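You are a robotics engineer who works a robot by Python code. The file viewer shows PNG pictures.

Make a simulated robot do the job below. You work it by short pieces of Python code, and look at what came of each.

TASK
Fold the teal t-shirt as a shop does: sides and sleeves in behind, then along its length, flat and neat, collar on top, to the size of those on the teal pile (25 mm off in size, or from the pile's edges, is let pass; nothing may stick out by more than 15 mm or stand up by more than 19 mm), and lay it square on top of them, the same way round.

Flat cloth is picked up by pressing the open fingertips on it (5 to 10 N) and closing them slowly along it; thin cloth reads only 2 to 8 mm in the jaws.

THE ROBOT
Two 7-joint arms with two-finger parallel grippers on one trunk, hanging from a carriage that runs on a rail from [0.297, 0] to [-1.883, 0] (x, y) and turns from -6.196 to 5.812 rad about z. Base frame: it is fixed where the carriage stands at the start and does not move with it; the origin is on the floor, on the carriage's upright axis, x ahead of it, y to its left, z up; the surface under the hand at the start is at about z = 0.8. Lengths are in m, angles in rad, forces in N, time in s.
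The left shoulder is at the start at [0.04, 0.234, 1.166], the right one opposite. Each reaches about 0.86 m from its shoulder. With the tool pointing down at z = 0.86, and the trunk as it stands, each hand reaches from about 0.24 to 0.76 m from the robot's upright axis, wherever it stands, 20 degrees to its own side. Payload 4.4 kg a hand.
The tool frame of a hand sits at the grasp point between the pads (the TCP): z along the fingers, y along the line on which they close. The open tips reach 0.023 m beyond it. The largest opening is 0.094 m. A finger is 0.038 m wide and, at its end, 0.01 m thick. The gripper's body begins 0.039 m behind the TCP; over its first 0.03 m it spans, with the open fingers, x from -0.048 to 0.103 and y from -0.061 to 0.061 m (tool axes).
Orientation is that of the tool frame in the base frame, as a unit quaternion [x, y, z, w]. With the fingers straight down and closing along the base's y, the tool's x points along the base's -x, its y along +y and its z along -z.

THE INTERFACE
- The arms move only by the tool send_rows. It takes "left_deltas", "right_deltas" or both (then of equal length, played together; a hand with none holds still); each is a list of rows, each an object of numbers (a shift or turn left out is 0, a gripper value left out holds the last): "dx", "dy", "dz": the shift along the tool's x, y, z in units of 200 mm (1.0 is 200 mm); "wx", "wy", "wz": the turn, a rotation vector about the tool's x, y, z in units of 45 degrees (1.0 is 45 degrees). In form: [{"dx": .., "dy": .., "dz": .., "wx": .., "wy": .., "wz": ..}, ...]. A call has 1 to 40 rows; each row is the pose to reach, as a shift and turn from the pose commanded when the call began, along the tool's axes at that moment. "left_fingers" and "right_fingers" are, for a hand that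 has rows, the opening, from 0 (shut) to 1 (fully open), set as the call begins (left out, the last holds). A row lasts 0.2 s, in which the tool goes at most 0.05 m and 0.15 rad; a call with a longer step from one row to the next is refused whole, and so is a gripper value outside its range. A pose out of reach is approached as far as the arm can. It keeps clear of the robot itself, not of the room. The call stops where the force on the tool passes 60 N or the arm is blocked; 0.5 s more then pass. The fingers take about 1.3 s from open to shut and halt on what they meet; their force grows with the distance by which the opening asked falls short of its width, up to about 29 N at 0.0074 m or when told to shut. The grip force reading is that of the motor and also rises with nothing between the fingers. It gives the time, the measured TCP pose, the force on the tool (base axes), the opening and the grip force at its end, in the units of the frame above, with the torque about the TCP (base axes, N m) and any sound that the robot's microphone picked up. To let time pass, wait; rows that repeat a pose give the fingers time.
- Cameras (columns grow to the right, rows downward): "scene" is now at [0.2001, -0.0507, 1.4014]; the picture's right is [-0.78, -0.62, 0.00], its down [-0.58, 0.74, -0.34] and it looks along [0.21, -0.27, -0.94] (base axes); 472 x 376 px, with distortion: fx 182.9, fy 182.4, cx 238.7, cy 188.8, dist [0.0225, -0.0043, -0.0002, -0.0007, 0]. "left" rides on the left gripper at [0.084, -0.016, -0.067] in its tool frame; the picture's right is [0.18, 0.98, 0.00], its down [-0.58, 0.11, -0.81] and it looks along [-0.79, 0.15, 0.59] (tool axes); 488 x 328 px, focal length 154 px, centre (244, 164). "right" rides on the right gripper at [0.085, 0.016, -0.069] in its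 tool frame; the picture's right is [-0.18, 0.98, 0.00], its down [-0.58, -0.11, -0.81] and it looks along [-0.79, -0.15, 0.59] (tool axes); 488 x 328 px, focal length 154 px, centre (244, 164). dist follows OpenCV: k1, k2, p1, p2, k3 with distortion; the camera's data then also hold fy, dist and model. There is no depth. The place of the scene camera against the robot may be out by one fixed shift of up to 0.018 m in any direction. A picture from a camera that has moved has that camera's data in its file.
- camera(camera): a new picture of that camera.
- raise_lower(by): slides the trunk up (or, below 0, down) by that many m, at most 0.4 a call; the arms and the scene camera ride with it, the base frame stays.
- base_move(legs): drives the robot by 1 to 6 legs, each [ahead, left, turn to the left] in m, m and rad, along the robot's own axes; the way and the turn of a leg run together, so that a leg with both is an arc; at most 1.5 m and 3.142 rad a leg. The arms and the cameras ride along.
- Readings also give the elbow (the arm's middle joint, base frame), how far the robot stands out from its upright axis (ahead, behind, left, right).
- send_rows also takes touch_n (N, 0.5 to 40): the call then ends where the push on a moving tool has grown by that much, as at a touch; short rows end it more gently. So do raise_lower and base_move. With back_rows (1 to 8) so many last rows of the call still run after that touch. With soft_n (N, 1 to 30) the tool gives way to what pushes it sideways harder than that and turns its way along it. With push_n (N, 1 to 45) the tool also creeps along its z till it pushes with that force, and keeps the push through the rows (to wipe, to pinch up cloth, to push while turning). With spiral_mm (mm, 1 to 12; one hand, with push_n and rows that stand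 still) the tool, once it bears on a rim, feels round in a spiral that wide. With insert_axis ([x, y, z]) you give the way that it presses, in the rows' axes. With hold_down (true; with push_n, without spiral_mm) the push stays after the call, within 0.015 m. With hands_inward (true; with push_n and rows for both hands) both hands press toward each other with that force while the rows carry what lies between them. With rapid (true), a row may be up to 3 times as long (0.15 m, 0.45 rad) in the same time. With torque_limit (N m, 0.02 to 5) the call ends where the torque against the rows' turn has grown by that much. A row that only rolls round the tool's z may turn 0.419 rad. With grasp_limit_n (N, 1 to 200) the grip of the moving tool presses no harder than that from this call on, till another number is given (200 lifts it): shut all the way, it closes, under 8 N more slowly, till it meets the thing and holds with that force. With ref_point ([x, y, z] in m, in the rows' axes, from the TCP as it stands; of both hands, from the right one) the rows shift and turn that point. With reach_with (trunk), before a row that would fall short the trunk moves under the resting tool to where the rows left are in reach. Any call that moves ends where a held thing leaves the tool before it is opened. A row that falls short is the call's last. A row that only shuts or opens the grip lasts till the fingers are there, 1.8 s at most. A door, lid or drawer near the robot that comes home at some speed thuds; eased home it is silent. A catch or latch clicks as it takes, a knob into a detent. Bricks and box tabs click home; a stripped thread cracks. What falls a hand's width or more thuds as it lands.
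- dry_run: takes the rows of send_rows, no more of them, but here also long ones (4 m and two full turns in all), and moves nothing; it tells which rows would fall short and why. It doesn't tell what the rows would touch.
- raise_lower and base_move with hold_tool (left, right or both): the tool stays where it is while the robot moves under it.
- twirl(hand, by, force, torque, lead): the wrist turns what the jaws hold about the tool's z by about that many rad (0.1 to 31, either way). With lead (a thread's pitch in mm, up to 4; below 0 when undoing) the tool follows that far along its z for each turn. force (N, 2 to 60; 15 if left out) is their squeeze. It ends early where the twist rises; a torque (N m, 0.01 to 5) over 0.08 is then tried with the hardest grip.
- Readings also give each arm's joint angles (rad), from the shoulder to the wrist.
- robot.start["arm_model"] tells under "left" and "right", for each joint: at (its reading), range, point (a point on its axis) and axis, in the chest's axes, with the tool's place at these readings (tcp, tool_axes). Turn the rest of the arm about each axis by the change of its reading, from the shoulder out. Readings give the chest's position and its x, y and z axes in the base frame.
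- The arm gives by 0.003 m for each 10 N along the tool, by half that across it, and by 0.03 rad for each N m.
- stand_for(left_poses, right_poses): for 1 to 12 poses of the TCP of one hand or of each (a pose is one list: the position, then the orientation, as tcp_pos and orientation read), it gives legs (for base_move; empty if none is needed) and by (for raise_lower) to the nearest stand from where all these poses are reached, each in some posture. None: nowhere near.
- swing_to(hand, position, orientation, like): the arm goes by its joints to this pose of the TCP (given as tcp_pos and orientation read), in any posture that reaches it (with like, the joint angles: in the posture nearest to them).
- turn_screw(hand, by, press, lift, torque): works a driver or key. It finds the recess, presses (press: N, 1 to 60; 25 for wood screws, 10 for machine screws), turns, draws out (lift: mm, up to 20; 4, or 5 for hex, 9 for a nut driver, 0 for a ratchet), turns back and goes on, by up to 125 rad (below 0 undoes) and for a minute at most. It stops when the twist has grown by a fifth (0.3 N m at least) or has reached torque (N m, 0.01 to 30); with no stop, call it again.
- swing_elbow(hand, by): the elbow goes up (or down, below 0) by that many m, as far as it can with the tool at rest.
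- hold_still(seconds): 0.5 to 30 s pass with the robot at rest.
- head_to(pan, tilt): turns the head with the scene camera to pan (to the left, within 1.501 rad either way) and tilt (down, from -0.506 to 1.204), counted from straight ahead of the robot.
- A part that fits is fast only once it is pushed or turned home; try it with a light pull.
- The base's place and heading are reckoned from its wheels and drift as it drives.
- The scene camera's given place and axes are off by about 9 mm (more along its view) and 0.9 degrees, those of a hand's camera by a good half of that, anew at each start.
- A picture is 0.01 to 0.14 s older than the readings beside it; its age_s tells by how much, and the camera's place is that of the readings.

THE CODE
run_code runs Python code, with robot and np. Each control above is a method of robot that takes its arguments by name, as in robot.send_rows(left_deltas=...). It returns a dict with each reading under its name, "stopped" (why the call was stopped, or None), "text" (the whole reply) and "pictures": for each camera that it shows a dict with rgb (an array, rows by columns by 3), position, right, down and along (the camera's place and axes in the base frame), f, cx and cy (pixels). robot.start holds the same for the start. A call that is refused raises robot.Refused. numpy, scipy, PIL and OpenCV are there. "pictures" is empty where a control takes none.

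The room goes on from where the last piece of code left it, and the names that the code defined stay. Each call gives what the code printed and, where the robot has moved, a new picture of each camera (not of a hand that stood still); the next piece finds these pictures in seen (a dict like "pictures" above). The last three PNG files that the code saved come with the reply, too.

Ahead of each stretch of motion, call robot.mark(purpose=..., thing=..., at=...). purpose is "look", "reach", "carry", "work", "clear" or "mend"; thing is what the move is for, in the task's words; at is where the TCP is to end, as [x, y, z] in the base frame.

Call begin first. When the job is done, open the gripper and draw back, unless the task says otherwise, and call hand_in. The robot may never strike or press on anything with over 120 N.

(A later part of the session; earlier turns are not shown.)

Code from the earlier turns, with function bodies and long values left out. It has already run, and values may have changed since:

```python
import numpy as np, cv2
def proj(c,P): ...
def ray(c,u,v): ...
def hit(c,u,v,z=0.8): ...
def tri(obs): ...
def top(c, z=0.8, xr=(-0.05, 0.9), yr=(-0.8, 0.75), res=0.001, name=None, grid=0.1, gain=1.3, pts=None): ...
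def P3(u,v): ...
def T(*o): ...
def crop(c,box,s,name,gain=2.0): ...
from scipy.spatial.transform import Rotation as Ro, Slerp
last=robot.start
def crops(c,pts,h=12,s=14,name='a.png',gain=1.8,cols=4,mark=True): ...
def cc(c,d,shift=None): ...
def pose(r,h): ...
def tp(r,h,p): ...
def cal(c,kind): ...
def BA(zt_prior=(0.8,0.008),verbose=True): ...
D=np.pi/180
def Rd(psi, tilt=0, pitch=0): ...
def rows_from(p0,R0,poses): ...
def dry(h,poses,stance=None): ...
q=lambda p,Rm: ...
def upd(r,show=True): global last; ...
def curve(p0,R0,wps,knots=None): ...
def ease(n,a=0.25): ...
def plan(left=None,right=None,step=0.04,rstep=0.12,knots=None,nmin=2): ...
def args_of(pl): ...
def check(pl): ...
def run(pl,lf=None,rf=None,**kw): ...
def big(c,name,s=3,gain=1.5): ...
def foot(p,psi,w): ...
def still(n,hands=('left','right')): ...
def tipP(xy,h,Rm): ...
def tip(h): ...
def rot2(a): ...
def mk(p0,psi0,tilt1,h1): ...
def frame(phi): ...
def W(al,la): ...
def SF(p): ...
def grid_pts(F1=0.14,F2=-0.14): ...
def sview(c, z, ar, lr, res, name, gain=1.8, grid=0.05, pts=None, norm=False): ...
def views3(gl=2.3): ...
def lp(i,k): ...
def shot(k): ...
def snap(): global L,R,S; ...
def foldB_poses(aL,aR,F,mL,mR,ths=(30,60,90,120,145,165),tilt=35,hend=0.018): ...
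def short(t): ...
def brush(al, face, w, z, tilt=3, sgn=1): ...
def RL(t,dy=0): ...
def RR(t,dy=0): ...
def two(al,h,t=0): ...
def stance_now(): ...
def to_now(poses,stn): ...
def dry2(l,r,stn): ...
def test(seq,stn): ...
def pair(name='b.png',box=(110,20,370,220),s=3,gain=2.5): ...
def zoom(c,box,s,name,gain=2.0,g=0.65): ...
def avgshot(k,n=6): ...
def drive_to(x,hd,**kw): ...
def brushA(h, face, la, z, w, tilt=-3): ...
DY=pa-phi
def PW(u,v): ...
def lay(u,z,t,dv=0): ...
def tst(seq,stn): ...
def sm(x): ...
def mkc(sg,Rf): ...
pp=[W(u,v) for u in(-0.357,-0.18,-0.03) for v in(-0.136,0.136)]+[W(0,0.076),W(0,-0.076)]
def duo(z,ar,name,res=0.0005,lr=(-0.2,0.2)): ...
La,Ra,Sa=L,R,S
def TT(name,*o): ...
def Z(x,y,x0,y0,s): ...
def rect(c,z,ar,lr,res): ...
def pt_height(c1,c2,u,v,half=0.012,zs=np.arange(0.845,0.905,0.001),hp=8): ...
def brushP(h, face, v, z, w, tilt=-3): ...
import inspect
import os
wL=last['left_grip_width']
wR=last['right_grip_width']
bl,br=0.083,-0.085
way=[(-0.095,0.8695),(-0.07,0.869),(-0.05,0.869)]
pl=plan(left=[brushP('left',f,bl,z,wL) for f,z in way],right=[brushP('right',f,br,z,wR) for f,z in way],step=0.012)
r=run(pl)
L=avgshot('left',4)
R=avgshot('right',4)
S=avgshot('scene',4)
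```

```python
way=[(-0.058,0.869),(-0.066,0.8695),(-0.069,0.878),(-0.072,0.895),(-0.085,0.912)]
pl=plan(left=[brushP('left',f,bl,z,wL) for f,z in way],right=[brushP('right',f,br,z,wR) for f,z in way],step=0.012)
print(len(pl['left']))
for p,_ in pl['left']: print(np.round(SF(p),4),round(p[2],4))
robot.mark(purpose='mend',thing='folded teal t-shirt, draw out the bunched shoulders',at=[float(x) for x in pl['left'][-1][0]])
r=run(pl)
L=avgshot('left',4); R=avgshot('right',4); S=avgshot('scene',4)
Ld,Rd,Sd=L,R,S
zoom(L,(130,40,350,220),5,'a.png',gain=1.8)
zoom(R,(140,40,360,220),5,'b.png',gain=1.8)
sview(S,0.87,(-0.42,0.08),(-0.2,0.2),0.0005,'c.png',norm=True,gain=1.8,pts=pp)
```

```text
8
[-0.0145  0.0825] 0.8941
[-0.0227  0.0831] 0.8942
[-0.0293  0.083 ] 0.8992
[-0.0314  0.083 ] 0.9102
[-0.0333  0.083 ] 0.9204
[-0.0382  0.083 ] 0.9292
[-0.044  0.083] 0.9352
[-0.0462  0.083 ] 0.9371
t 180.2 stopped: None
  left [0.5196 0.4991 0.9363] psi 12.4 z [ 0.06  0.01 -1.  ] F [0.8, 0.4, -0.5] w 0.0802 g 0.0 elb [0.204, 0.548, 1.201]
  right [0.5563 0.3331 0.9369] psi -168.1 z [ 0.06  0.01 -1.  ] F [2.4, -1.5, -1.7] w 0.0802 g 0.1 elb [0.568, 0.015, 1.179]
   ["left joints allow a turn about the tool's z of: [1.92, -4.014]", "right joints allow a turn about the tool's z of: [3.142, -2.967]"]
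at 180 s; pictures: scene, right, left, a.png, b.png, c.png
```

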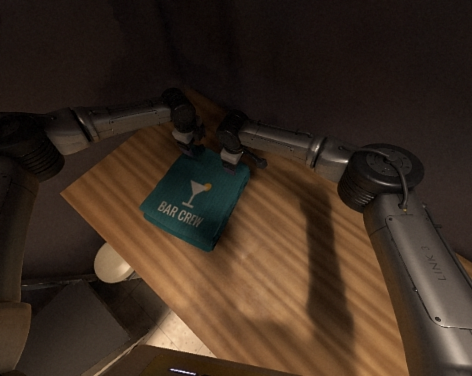

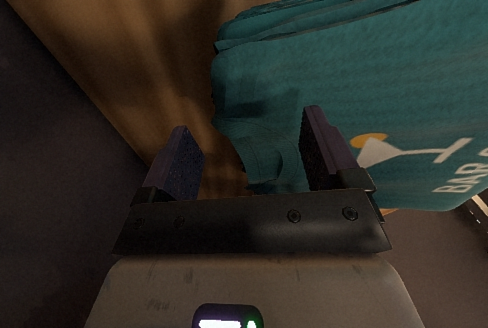

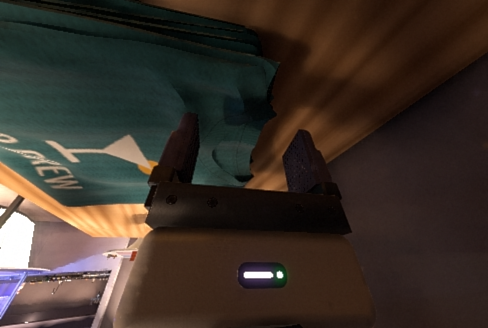

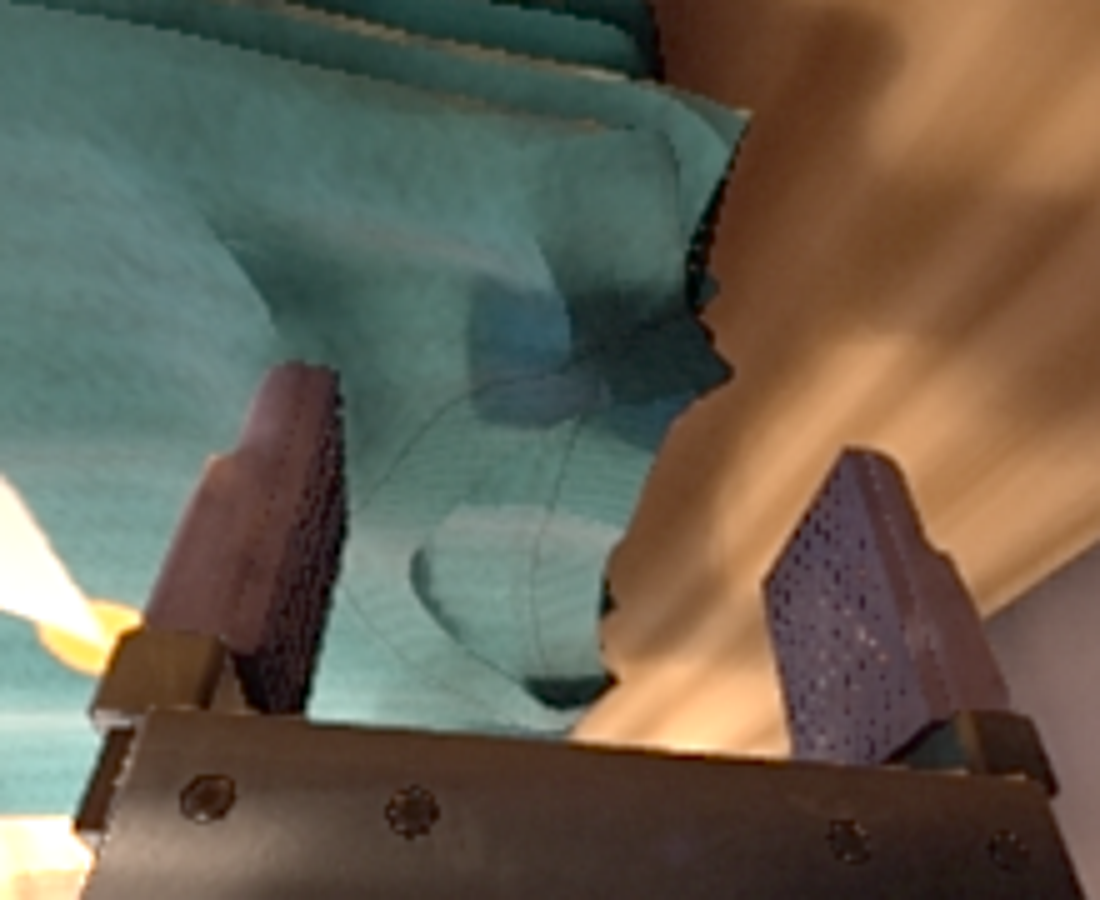

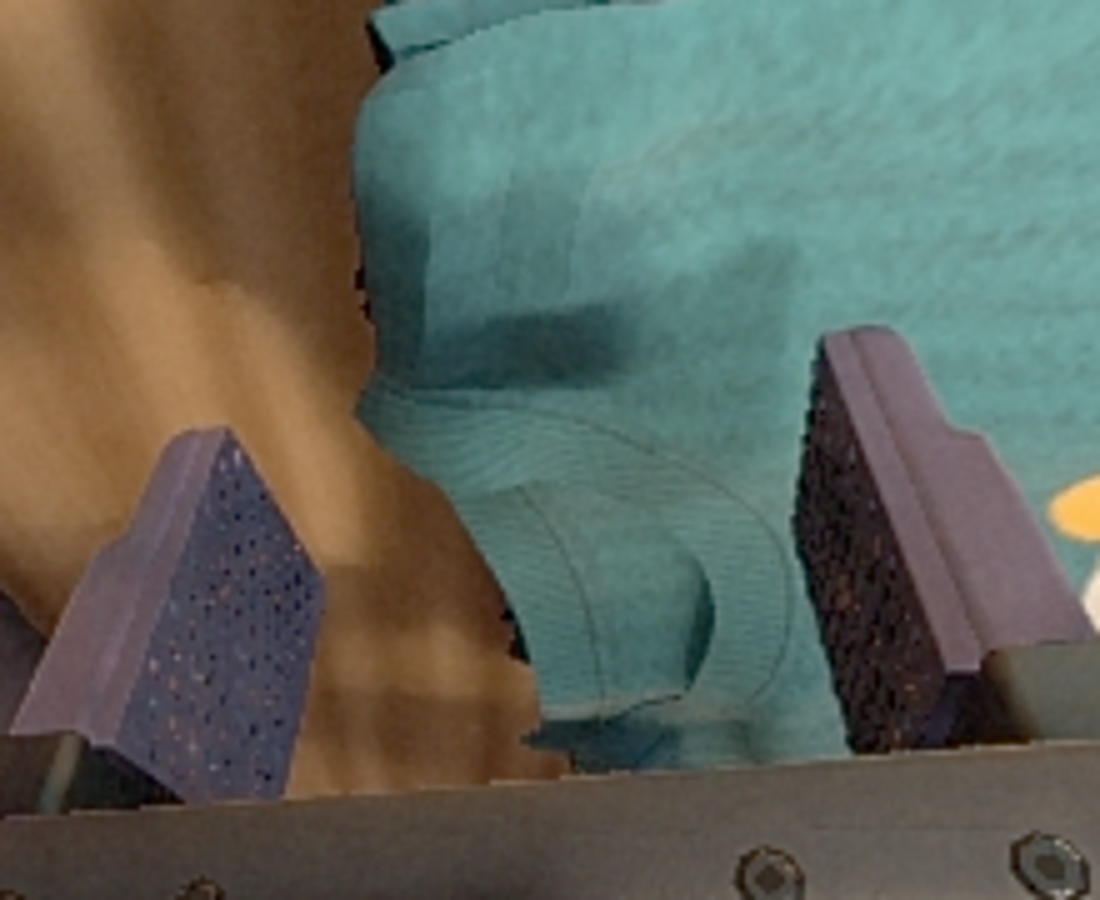

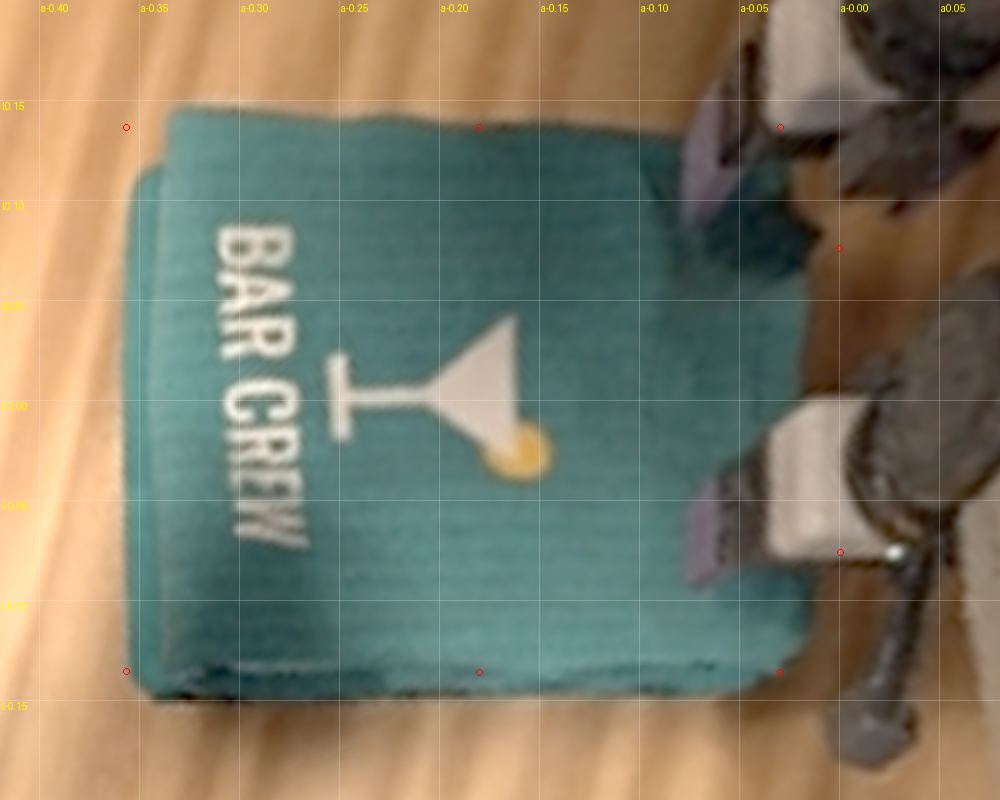

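```python
L=avgshot('left',10); R=avgshot('right',10); S=avgshot('scene',10)
Ld,Rd,Sd=L,R,S
duo(0.872,(-0.2,0.06),'a.png')
zoom(L,(0,0,300,230),4,'b.png',gain=2.2)
zoom(R,(200,0,488,230),4,'c.png',gain=2.2)
print(SF(S['position']),S['position'], SF(L['position']),L['position'][2],SF(R['position']),R['position'][2])
```

```text
[-0.33531281 -0.24125393] [0.30631501 0.11887046 1.48387408] [-0.06942575  0.17799408] 1.0091344006305005 [-0.06434352 -0.16617215] 1.0008623927455564
at 180 s; pictures: a.png, b.png, c.png
```

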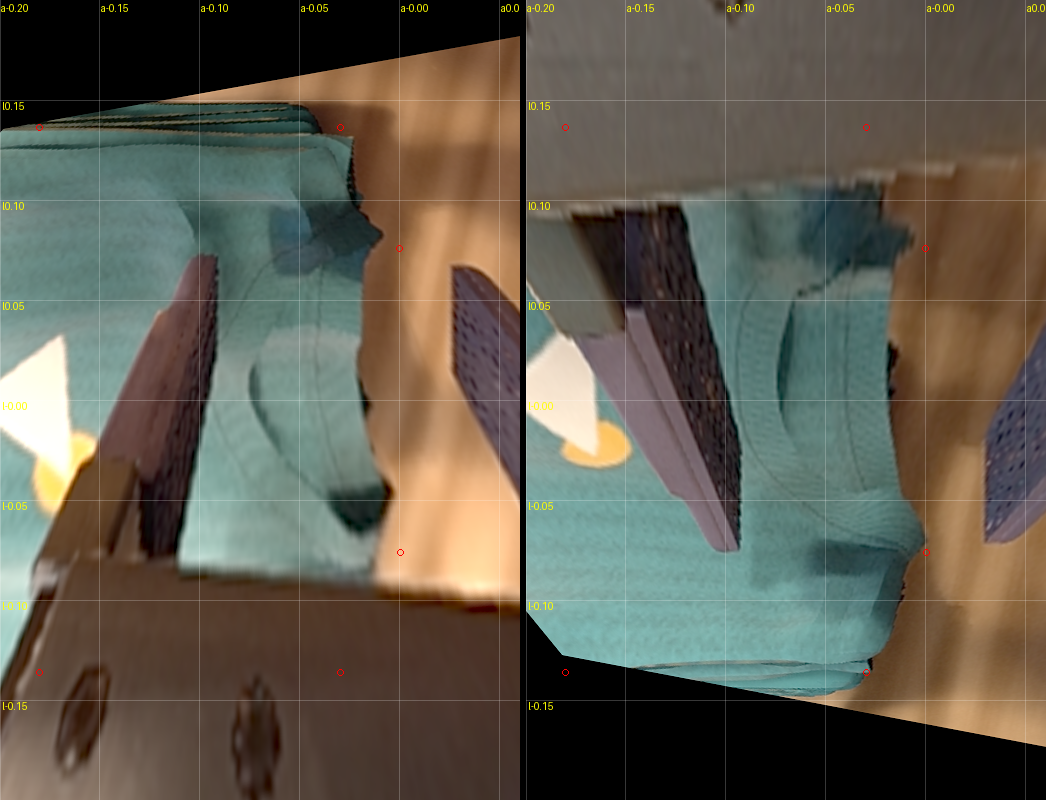

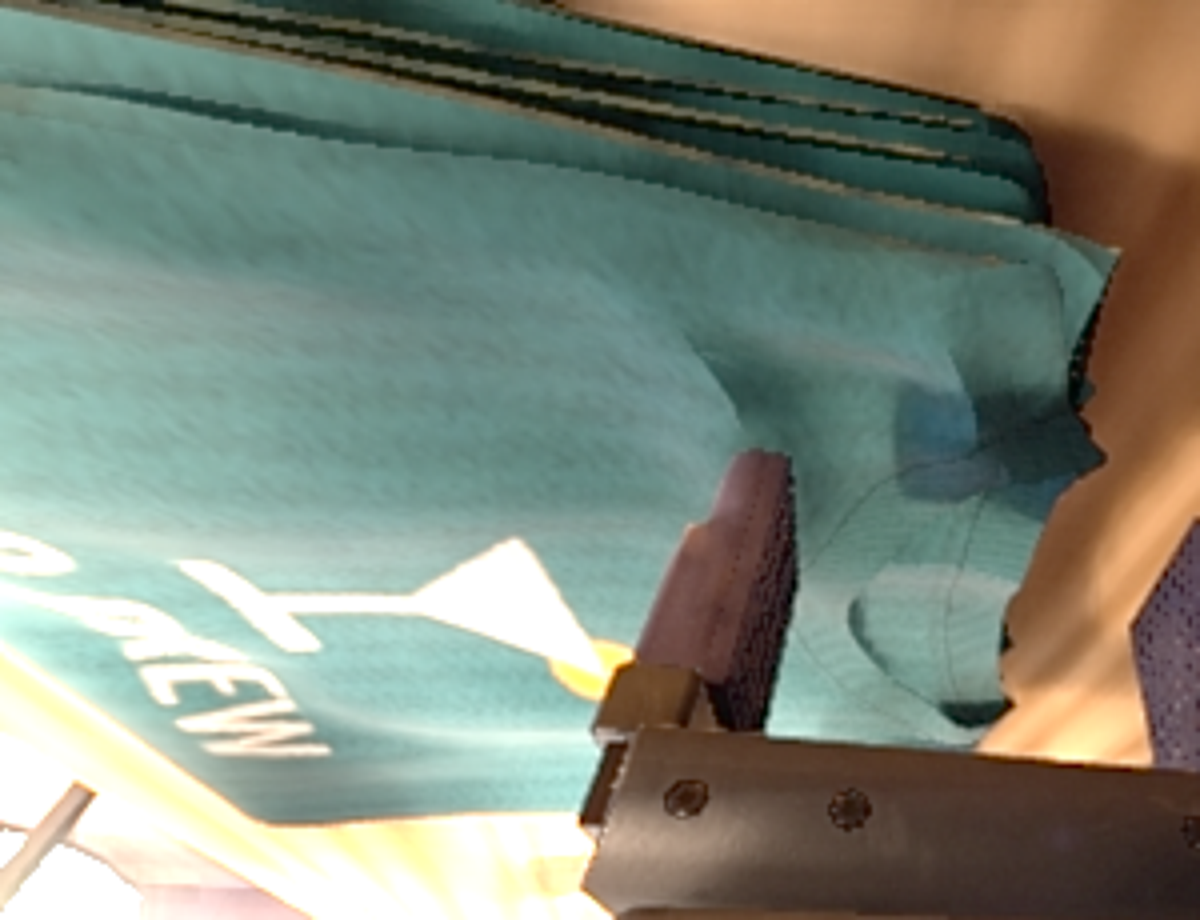

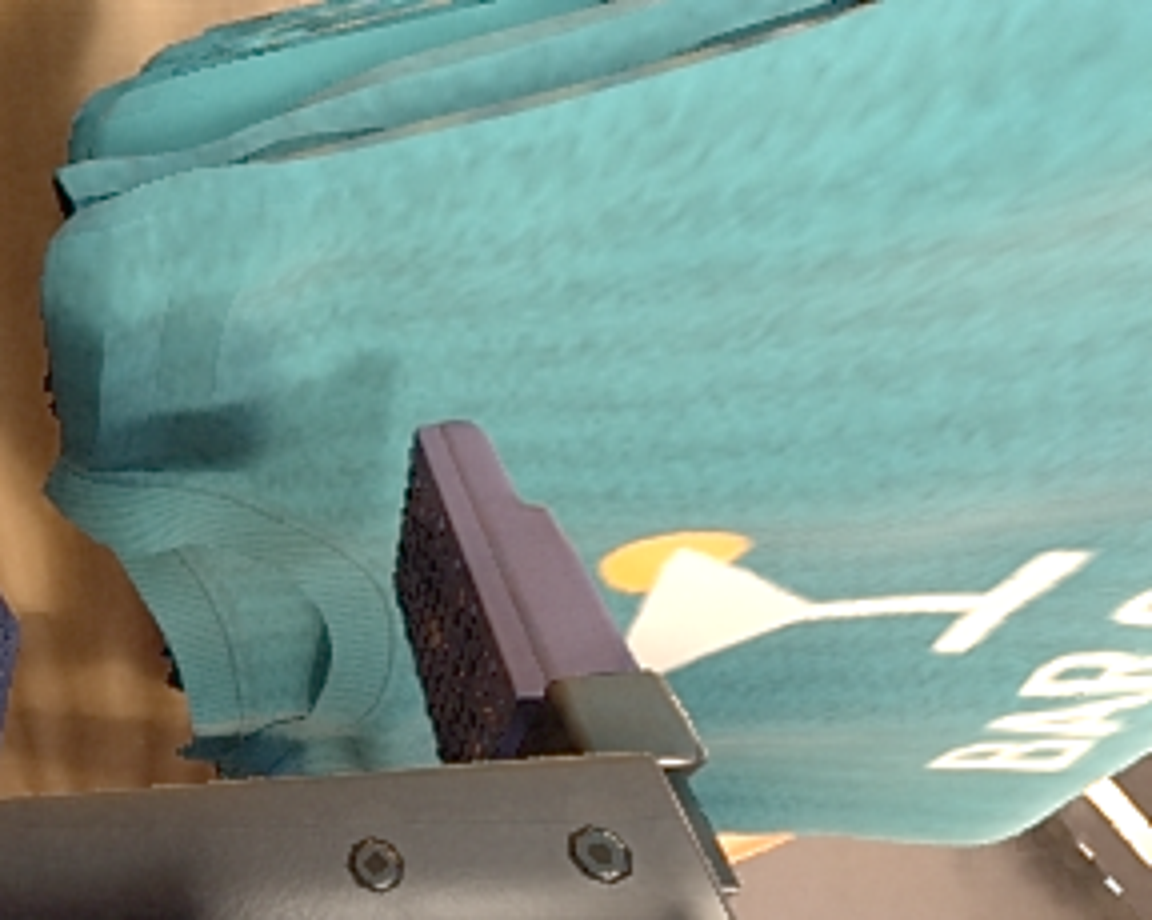

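```python
ZL=lambda x,y:(Ld,Z(x,y,0,0,4)); ZR=lambda x,y:(Rd,Z(x,y,200,0,4))
def ZS(x,y,c=None,z=0.87):
    c=c or Sd
    u=-0.42+x*0.0005; v=0.2-y*0.0005
    return (c,tuple(proj(c,np.array([*W(u,v),z]))))
TT('left tip',ZL(1106,458),ZR(177,750))
TT('glass R corner',ZL(603,672),ZR(683,549))
TT('glass L corner',ZL(516,539),ZS(514,316))
TT('stem top',ZL(416,603),ZR(812,609))
TT('foot L',ZL(180,562),ZR(945,650))
TT('foot R',ZL(310,650),ZR(1070,552))
TT('W top R',ZL(330,752),ZS(308,545))
TT('B top L',ZR(928,766),ZS(292,227))
for (u,v) in [(-0.06,0.0),(-0.04,0.02),(-0.03,0.0),(-0.08,0.0),(-0.08,0.03),(-0.07,-0.03),(-0.03,-0.04),(-0.03,0.06),(-0.05,0.06),(-0.05,-0.06)]:
    print(u,v,pt_height(Ld,Rd,u,v))
zoom(Ld,(200,130,290,200),10,'a.png',gain=1.8)
zoom(Rd,(195,100,285,170),10,'b.png',gain=1.8)
```

```text
left tip [-0.0069  0.0817] 0.8697 [array([0.7, 0.3]), array([ 0.4, -0.2])]
glass R corner [-0.1636 -0.0309] 0.8756 [array([-0.1,  0.1]), array([-0.2, -0.1])]
glass L corner [-0.1654  0.0384] 0.878 [array([0.2, 0.1]), array([-0.,  0.])]
stem top [-0.2094  0.0007] 0.8738 [array([-0.2,  0.1]), array([-0.3, -0.1])]
foot L [-0.2524  0.0202] 0.8788 [array([ 1.7, -0.8]), array([1.6, 0.8])]
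foot R [-0.2483 -0.0219] 0.8789 [array([-0.1,  0.1]), array([-0.2, -0.1])]
W top R [-0.2685 -0.0774] 0.8889 [array([0.4, 0.1]), array([-0.1,  0.1])]
B top L [-0.2761  0.0759] 0.8891 [array([-0.3,  0.2]), array([0. , 0.1])]
-0.06 0.0 (np.float64(0.87), np.float32(0.75))
-0.04 0.02 (np.float64(0.855), np.float32(0.49))
-0.03 0.0 (np.float64(0.874), np.float32(0.82))
-0.08 0.0 (np.float64(0.872), np.float32(0.73))
-0.08 0.03 (np.float64(0.845), np.float32(0.12))
-0.07 -0.03 (np.float64(0.87), np.float32(0.36))
-0.03 -0.04 (np.float64(0.875), np.float32(0.28))
-0.03 0.06 (np.float64(0.874), np.float32(0.37))
-0.05 0.06 (np.float64(0.884), np.float32(0.26))
-0.05 -0.06 (np.float64(0.88), np.float32(0.2))
at 180 s; pictures: a.png, b.png
```

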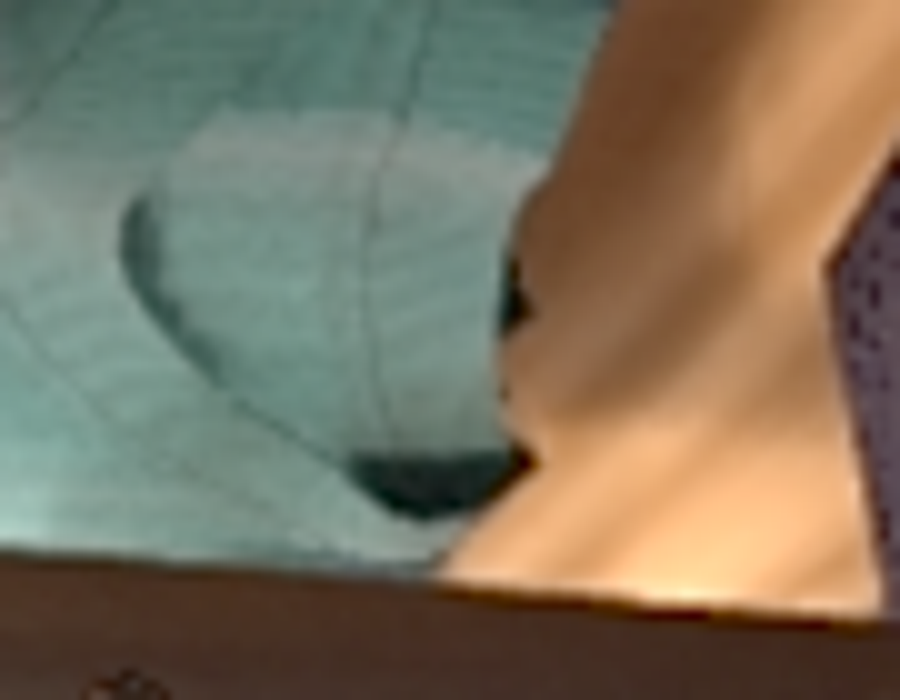

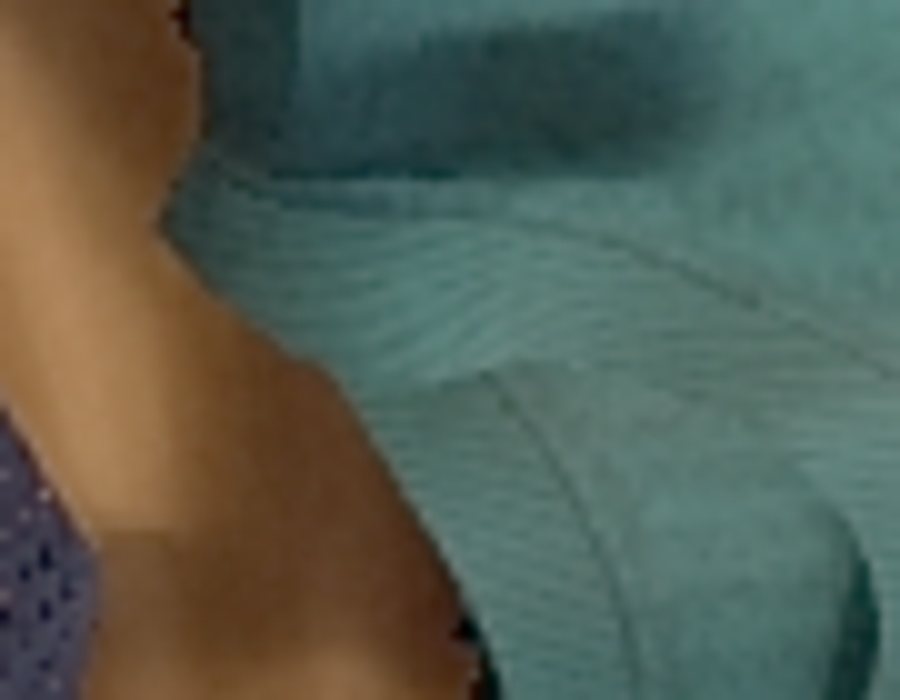

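```python
for v in (0.075,0.05,0.025,0.0,-0.025,-0.05,-0.07):
    print(v,[(u,pt_height(Sd,Rd,u,v,half=0.014,zs=np.arange(0.86,0.915,0.001)),pt_height(Sd,Ld,u,v,half=0.014,zs=np.arange(0.86,0.915,0.001))) for u in (-0.28,-0.30)])
zoom(Sd,(125,135,265,265),8,'a.png',gain=1.8)
zoom(Rd,(400,100,488,230),8,'b.png',gain=1.5)
zoom(Ld,(0,100,100,230),8,'c.png',gain=1.2)
```

```text
0.075 [(-0.28, (np.float64(0.889), np.float32(0.9)), (np.float64(0.868), np.float32(nan))), (-0.3, (np.float64(0.89), np.float32(0.85)), (np.float64(0.86), np.float32(nan)))]
0.05 [(-0.28, (np.float64(0.889), np.float32(0.8)), (np.float64(0.9), np.float32(nan))), (-0.3, (np.float64(0.898), np.float32(0.2)), (np.float64(0.87), np.float32(nan)))]
0.025 [(-0.28, (np.float64(0.884), np.float32(0.45)), (np.float64(0.884), np.float32(0.13))), (-0.3, (np.float64(0.886), np.float32(0.25)), (np.float64(0.902), np.float32(nan)))]
0.0 [(-0.28, (np.float64(0.867), np.float32(0.12)), (np.float64(0.882), np.float32(0.67))), (-0.3, (np.float64(0.892), np.float32(nan)), (np.float64(0.888), np.float32(0.25)))]
-0.025 [(-0.28, (np.float64(0.891), np.float32(nan)), (np.float64(0.882), np.float32(0.41))), (-0.3, (np.float64(0.861), np.float32(nan)), (np.float64(0.876), np.float32(0.59)))]
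-0.05 [(-0.28, (np.float64(0.86), np.float32(nan)), (np.float64(0.878), np.float32(0.38))), (-0.3, (np.float64(0.86), np.float32(nan)), (np.float64(0.871), np.float32(0.3)))]
-0.07 [(-0.28, (np.float64(0.86), np.float32(nan)), (np.float64(0.876), np.float32(0.29))), (-0.3, (np.float64(0.86), np.float32(nan)), (np.float64(0.891), np.float32(0.44)))]
at 180 s; pictures: a.png, b.png, c.png
```

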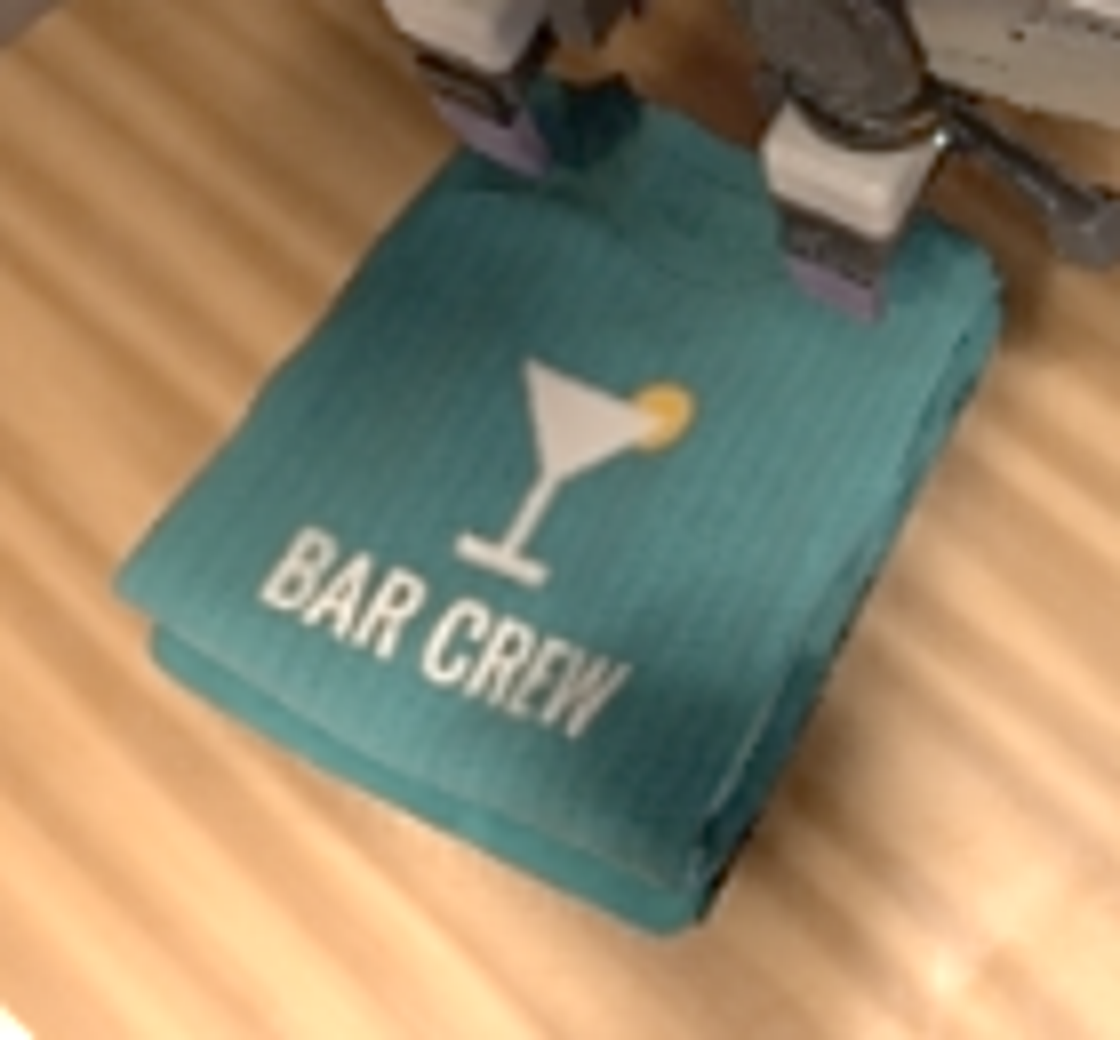

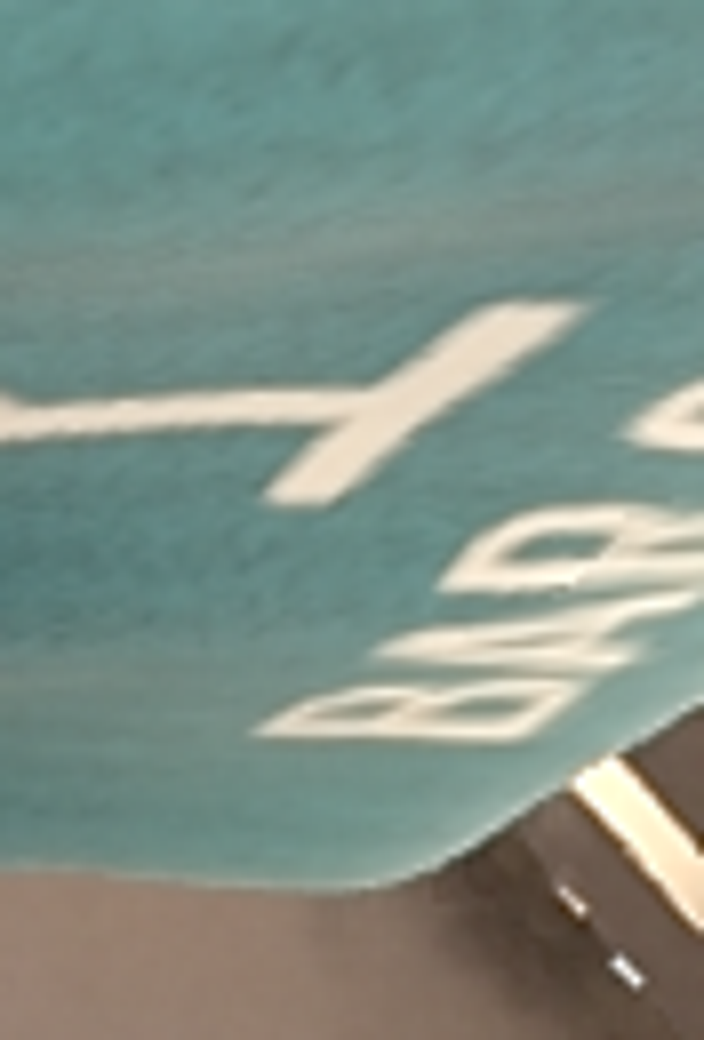

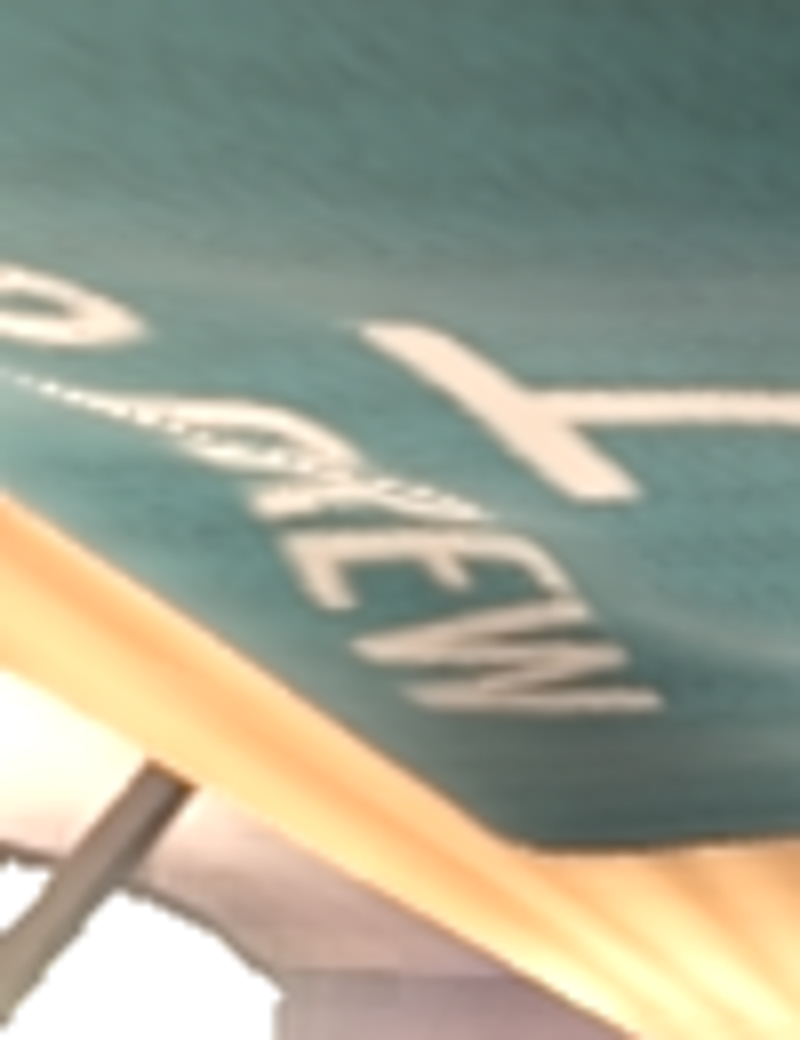

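```python
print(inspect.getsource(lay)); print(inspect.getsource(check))
def patP(h,u,v,z,tilt=0):
    Rm=RL(tilt,DY) if h=='left' else RR(tilt,DY)
    p=np.array([*W(u,v),z]); return (p-Rm@np.array([0,0,0.023]),Rm)
pl=plan(left=[patP('left',-0.18,0.09,0.925),patP('left',-0.315,0.098,0.918)],right=[patP('right',-0.18,-0.09,0.925),patP('right',-0.315,-0.098,0.918)],step=0.035)
print(len(pl['left'])); print(check(pl))
pl2=plan(left=[patP('left',-0.315,0.098,0.918),patP('left',-0.33,0.098,0.86)],right=[patP('right',-0.315,-0.098,0.918),patP('right',-0.33,-0.098,0.86)],step=0.04)
print(check(pl2))
```

```text
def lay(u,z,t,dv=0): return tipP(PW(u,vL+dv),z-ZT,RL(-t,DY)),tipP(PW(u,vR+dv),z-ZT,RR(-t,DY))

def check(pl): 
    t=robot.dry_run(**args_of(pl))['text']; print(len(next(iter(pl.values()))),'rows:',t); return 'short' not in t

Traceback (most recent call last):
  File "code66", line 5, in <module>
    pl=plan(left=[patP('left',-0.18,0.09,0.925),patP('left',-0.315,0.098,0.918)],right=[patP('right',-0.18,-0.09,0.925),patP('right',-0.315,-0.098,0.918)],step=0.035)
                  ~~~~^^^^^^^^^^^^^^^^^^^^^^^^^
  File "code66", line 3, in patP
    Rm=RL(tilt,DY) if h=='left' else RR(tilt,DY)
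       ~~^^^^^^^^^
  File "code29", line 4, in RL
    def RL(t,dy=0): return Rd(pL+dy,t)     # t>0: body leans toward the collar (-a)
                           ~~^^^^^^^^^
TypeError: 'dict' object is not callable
at 180 s; pictures: none, as the robot has not moved
```

```python
viewR_d=Rd; viewL_d=Ld; viewS_d=Sd
def Rd(psi,tilt=0,pitch=0):
    y=np.array([np.cos(psi*D),np.sin(psi*D),0]); z=np.array([0,0,-1.]); x=np.cross(y,z)
    return np.stack([x,y,z],1)@Ro.from_rotvec([-tilt*D,0,0]).as_matrix()@Ro.from_rotvec([0,pitch*D,0]).as_matrix()
def patP(h,u,v,z,tilt=0):
    Rm=RL(tilt,DY) if h=='left' else RR(tilt,DY)
    p=np.array([*W(u,v),z]); return (p-Rm@np.array([0,0,0.023]),Rm)
for h in ('left','right'):
    print(h,Ro.from_matrix(pose(last,h)[1].T@patP(h,0,0,0.9)[1]).magnitude()/D)
pl=plan(left=[patP('left',-0.18,0.09,0.925),patP('left',-0.315,0.098,0.918)],right=[patP('right',-0.18,-0.09,0.925),patP('right',-0.315,-0.098,0.918)],step=0.035)
print(len(pl['left'])); print(check(pl))
pl2=plan(left=[patP('left',-0.315,0.098,0.918),patP('left',-0.33,0.098,0.86)],right=[patP('right',-0.315,-0.098,0.918),patP('right',-0.33,-0.098,0.86)],step=0.04)
print(check(pl2))
```

```text
left 3.2465382203212574
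right 3.3028985696389785
11
11 rows: every row is in reach
True
15 rows: every row is in reach
True
at 180 s; pictures: scene
```

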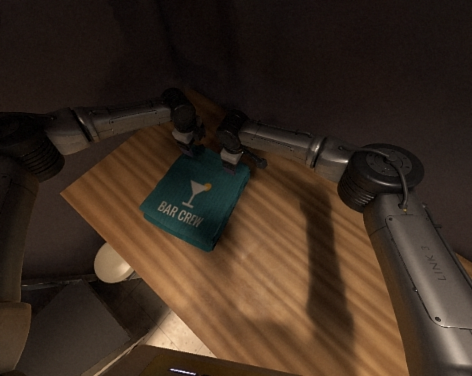

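```python
robot.mark(purpose='reach',thing='folded teal t-shirt, its fold end',at=[float(x) for x in pl['left'][-1][0]])
r=run(pl,lf=0.014,rf=0.014)
L=avgshot('left',8); R=avgshot('right',8); S=avgshot('scene',8)
vwLe,vwRe,vwSe=L,R,S
zoom(L,(110,0,400,220),4,'a.png',gain=1.8)
zoom(R,(90,0,380,220),4,'b.png',gain=1.8)
duo(0.885,(-0.42,-0.16),'c.png')
```

```text
t 182.9 stopped: None
  left [0.253  0.4545 0.9427] psi 12.3 z [-0. -0. -1.] F [0.1, 0.1, -1.6] w 0.0144 g 0.1 elb [-0.016, 0.594, 1.227]
  right [0.2956 0.2619 0.9407] psi -167.1 z [ 0.  0. -1.] F [1.8, -0.2, -1.0] w 0.0144 g 0.1 elb [0.536, 0.046, 1.153]
   ["left joints allow a turn about the tool's z of: [2.269, -3.84]", "right joints allow a turn about the tool's z of: [2.618, -3.665]"]
at 183 s; pictures: scene, right, left, a.png, b.png, c.png
```

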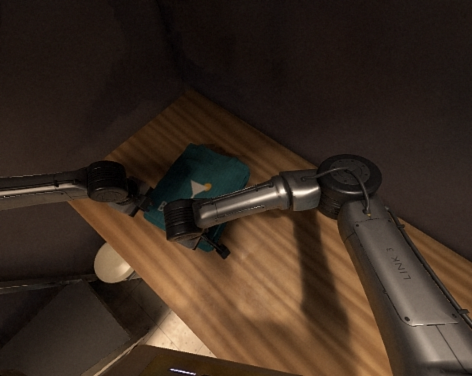

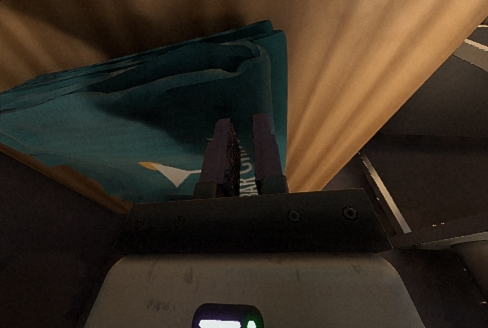

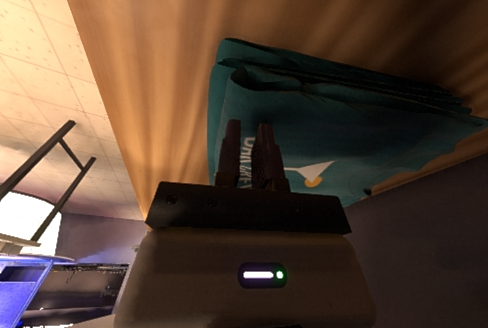

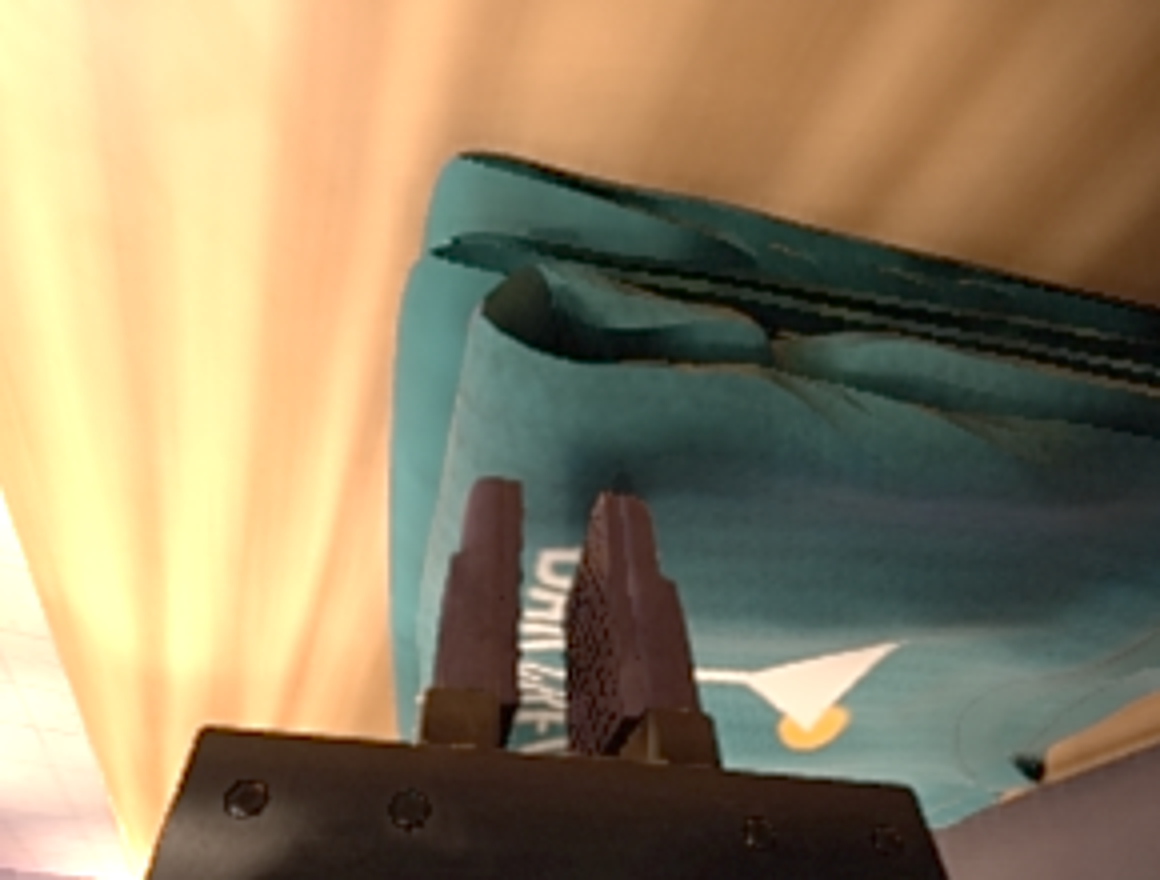

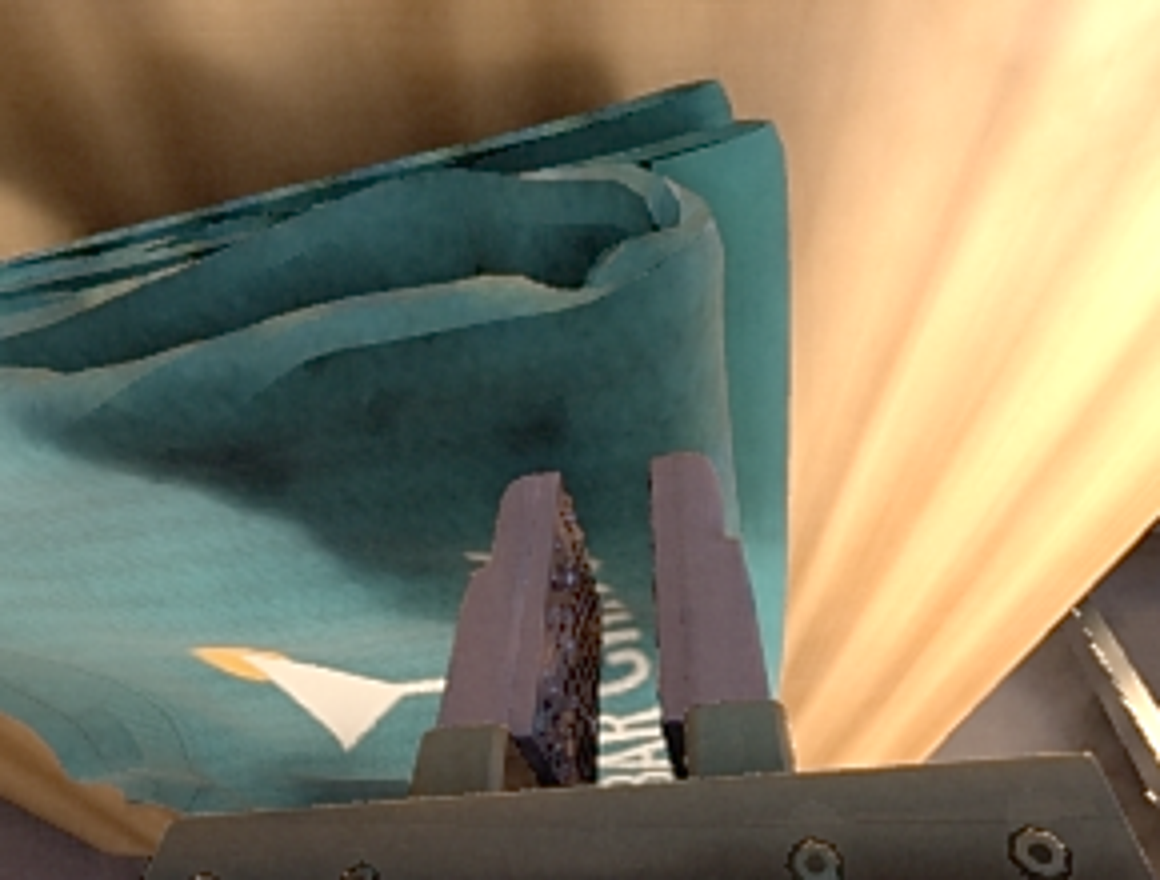

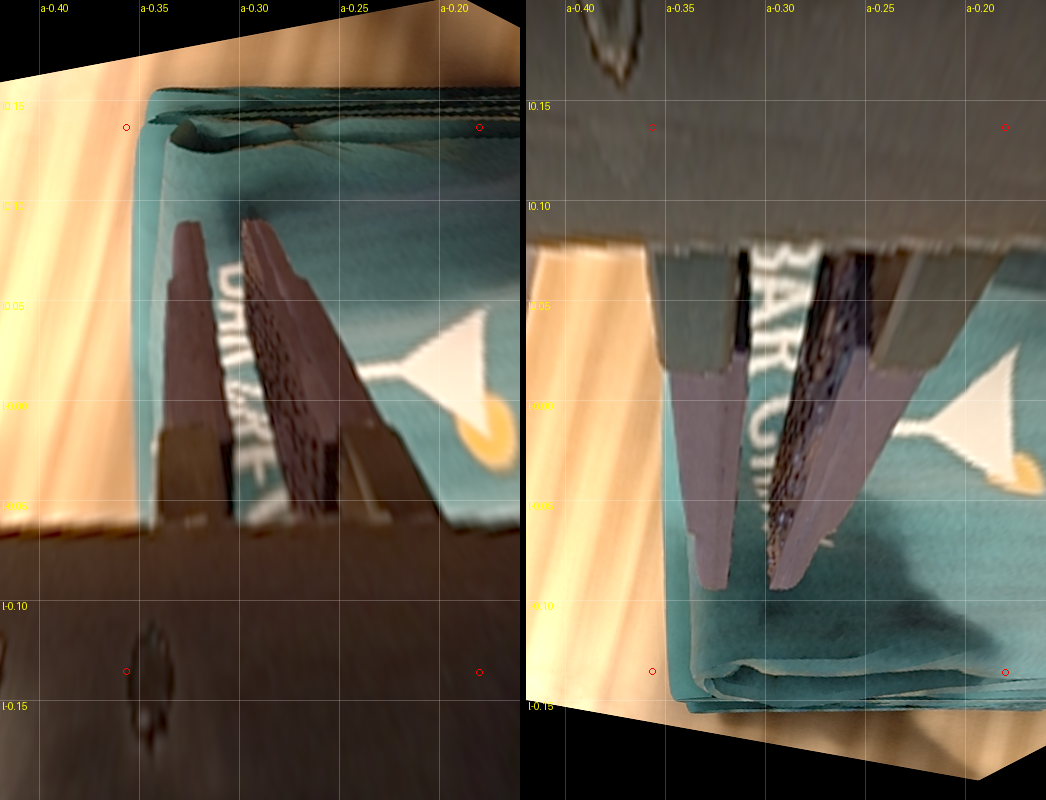

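```python
way=[(-0.310,0.897),(-0.312,0.884),(-0.319,0.877),(-0.326,0.873)]
pl=plan(left=[patP('left',u,0.098,z) for u,z in way],right=[patP('right',u,-0.098,z) for u,z in way],step=0.010)
print(len(pl['left']))
robot.mark(purpose='work',thing='folded teal t-shirt, flatten the fold end',at=[float(x) for x in pl['left'][-1][0]])
r=run(pl)
L=avgshot('left',5); R=avgshot('right',5); S=avgshot('scene',5)
vwLf,vwRf,vwSf=L,R,S
zoom(L,(110,0,400,220),4,'a.png',gain=2.0)
zoom(R,(90,0,380,220),4,'b.png',gain=2.0)
sview(S,0.87,(-0.42,0.08),(-0.2,0.2),0.0005,'c.png',norm=True,gain=2.2,pts=pp)
```

```text
8
t 184.8 stopped: None
  left [0.2434 0.4516 0.896 ] psi 12.3 z [-0. -0. -1.] F [1.7, 1.8, 0.1] w 0.0144 g 0.0 elb [-0.011, 0.592, 1.208]
  right [0.2845 0.2619 0.8964] psi -167.7 z [ 0.  0. -1.] F [0.7, -2.1, 1.5] w 0.0142 g 0.0 elb [0.522, 0.048, 1.125]
   ["left joints allow a turn about the tool's z of: [2.269, -3.84]", "right joints allow a turn about the tool's z of: [2.793, -3.84]"]
at 185 s; pictures: scene, right, left, a.png, b.png, c.png
```

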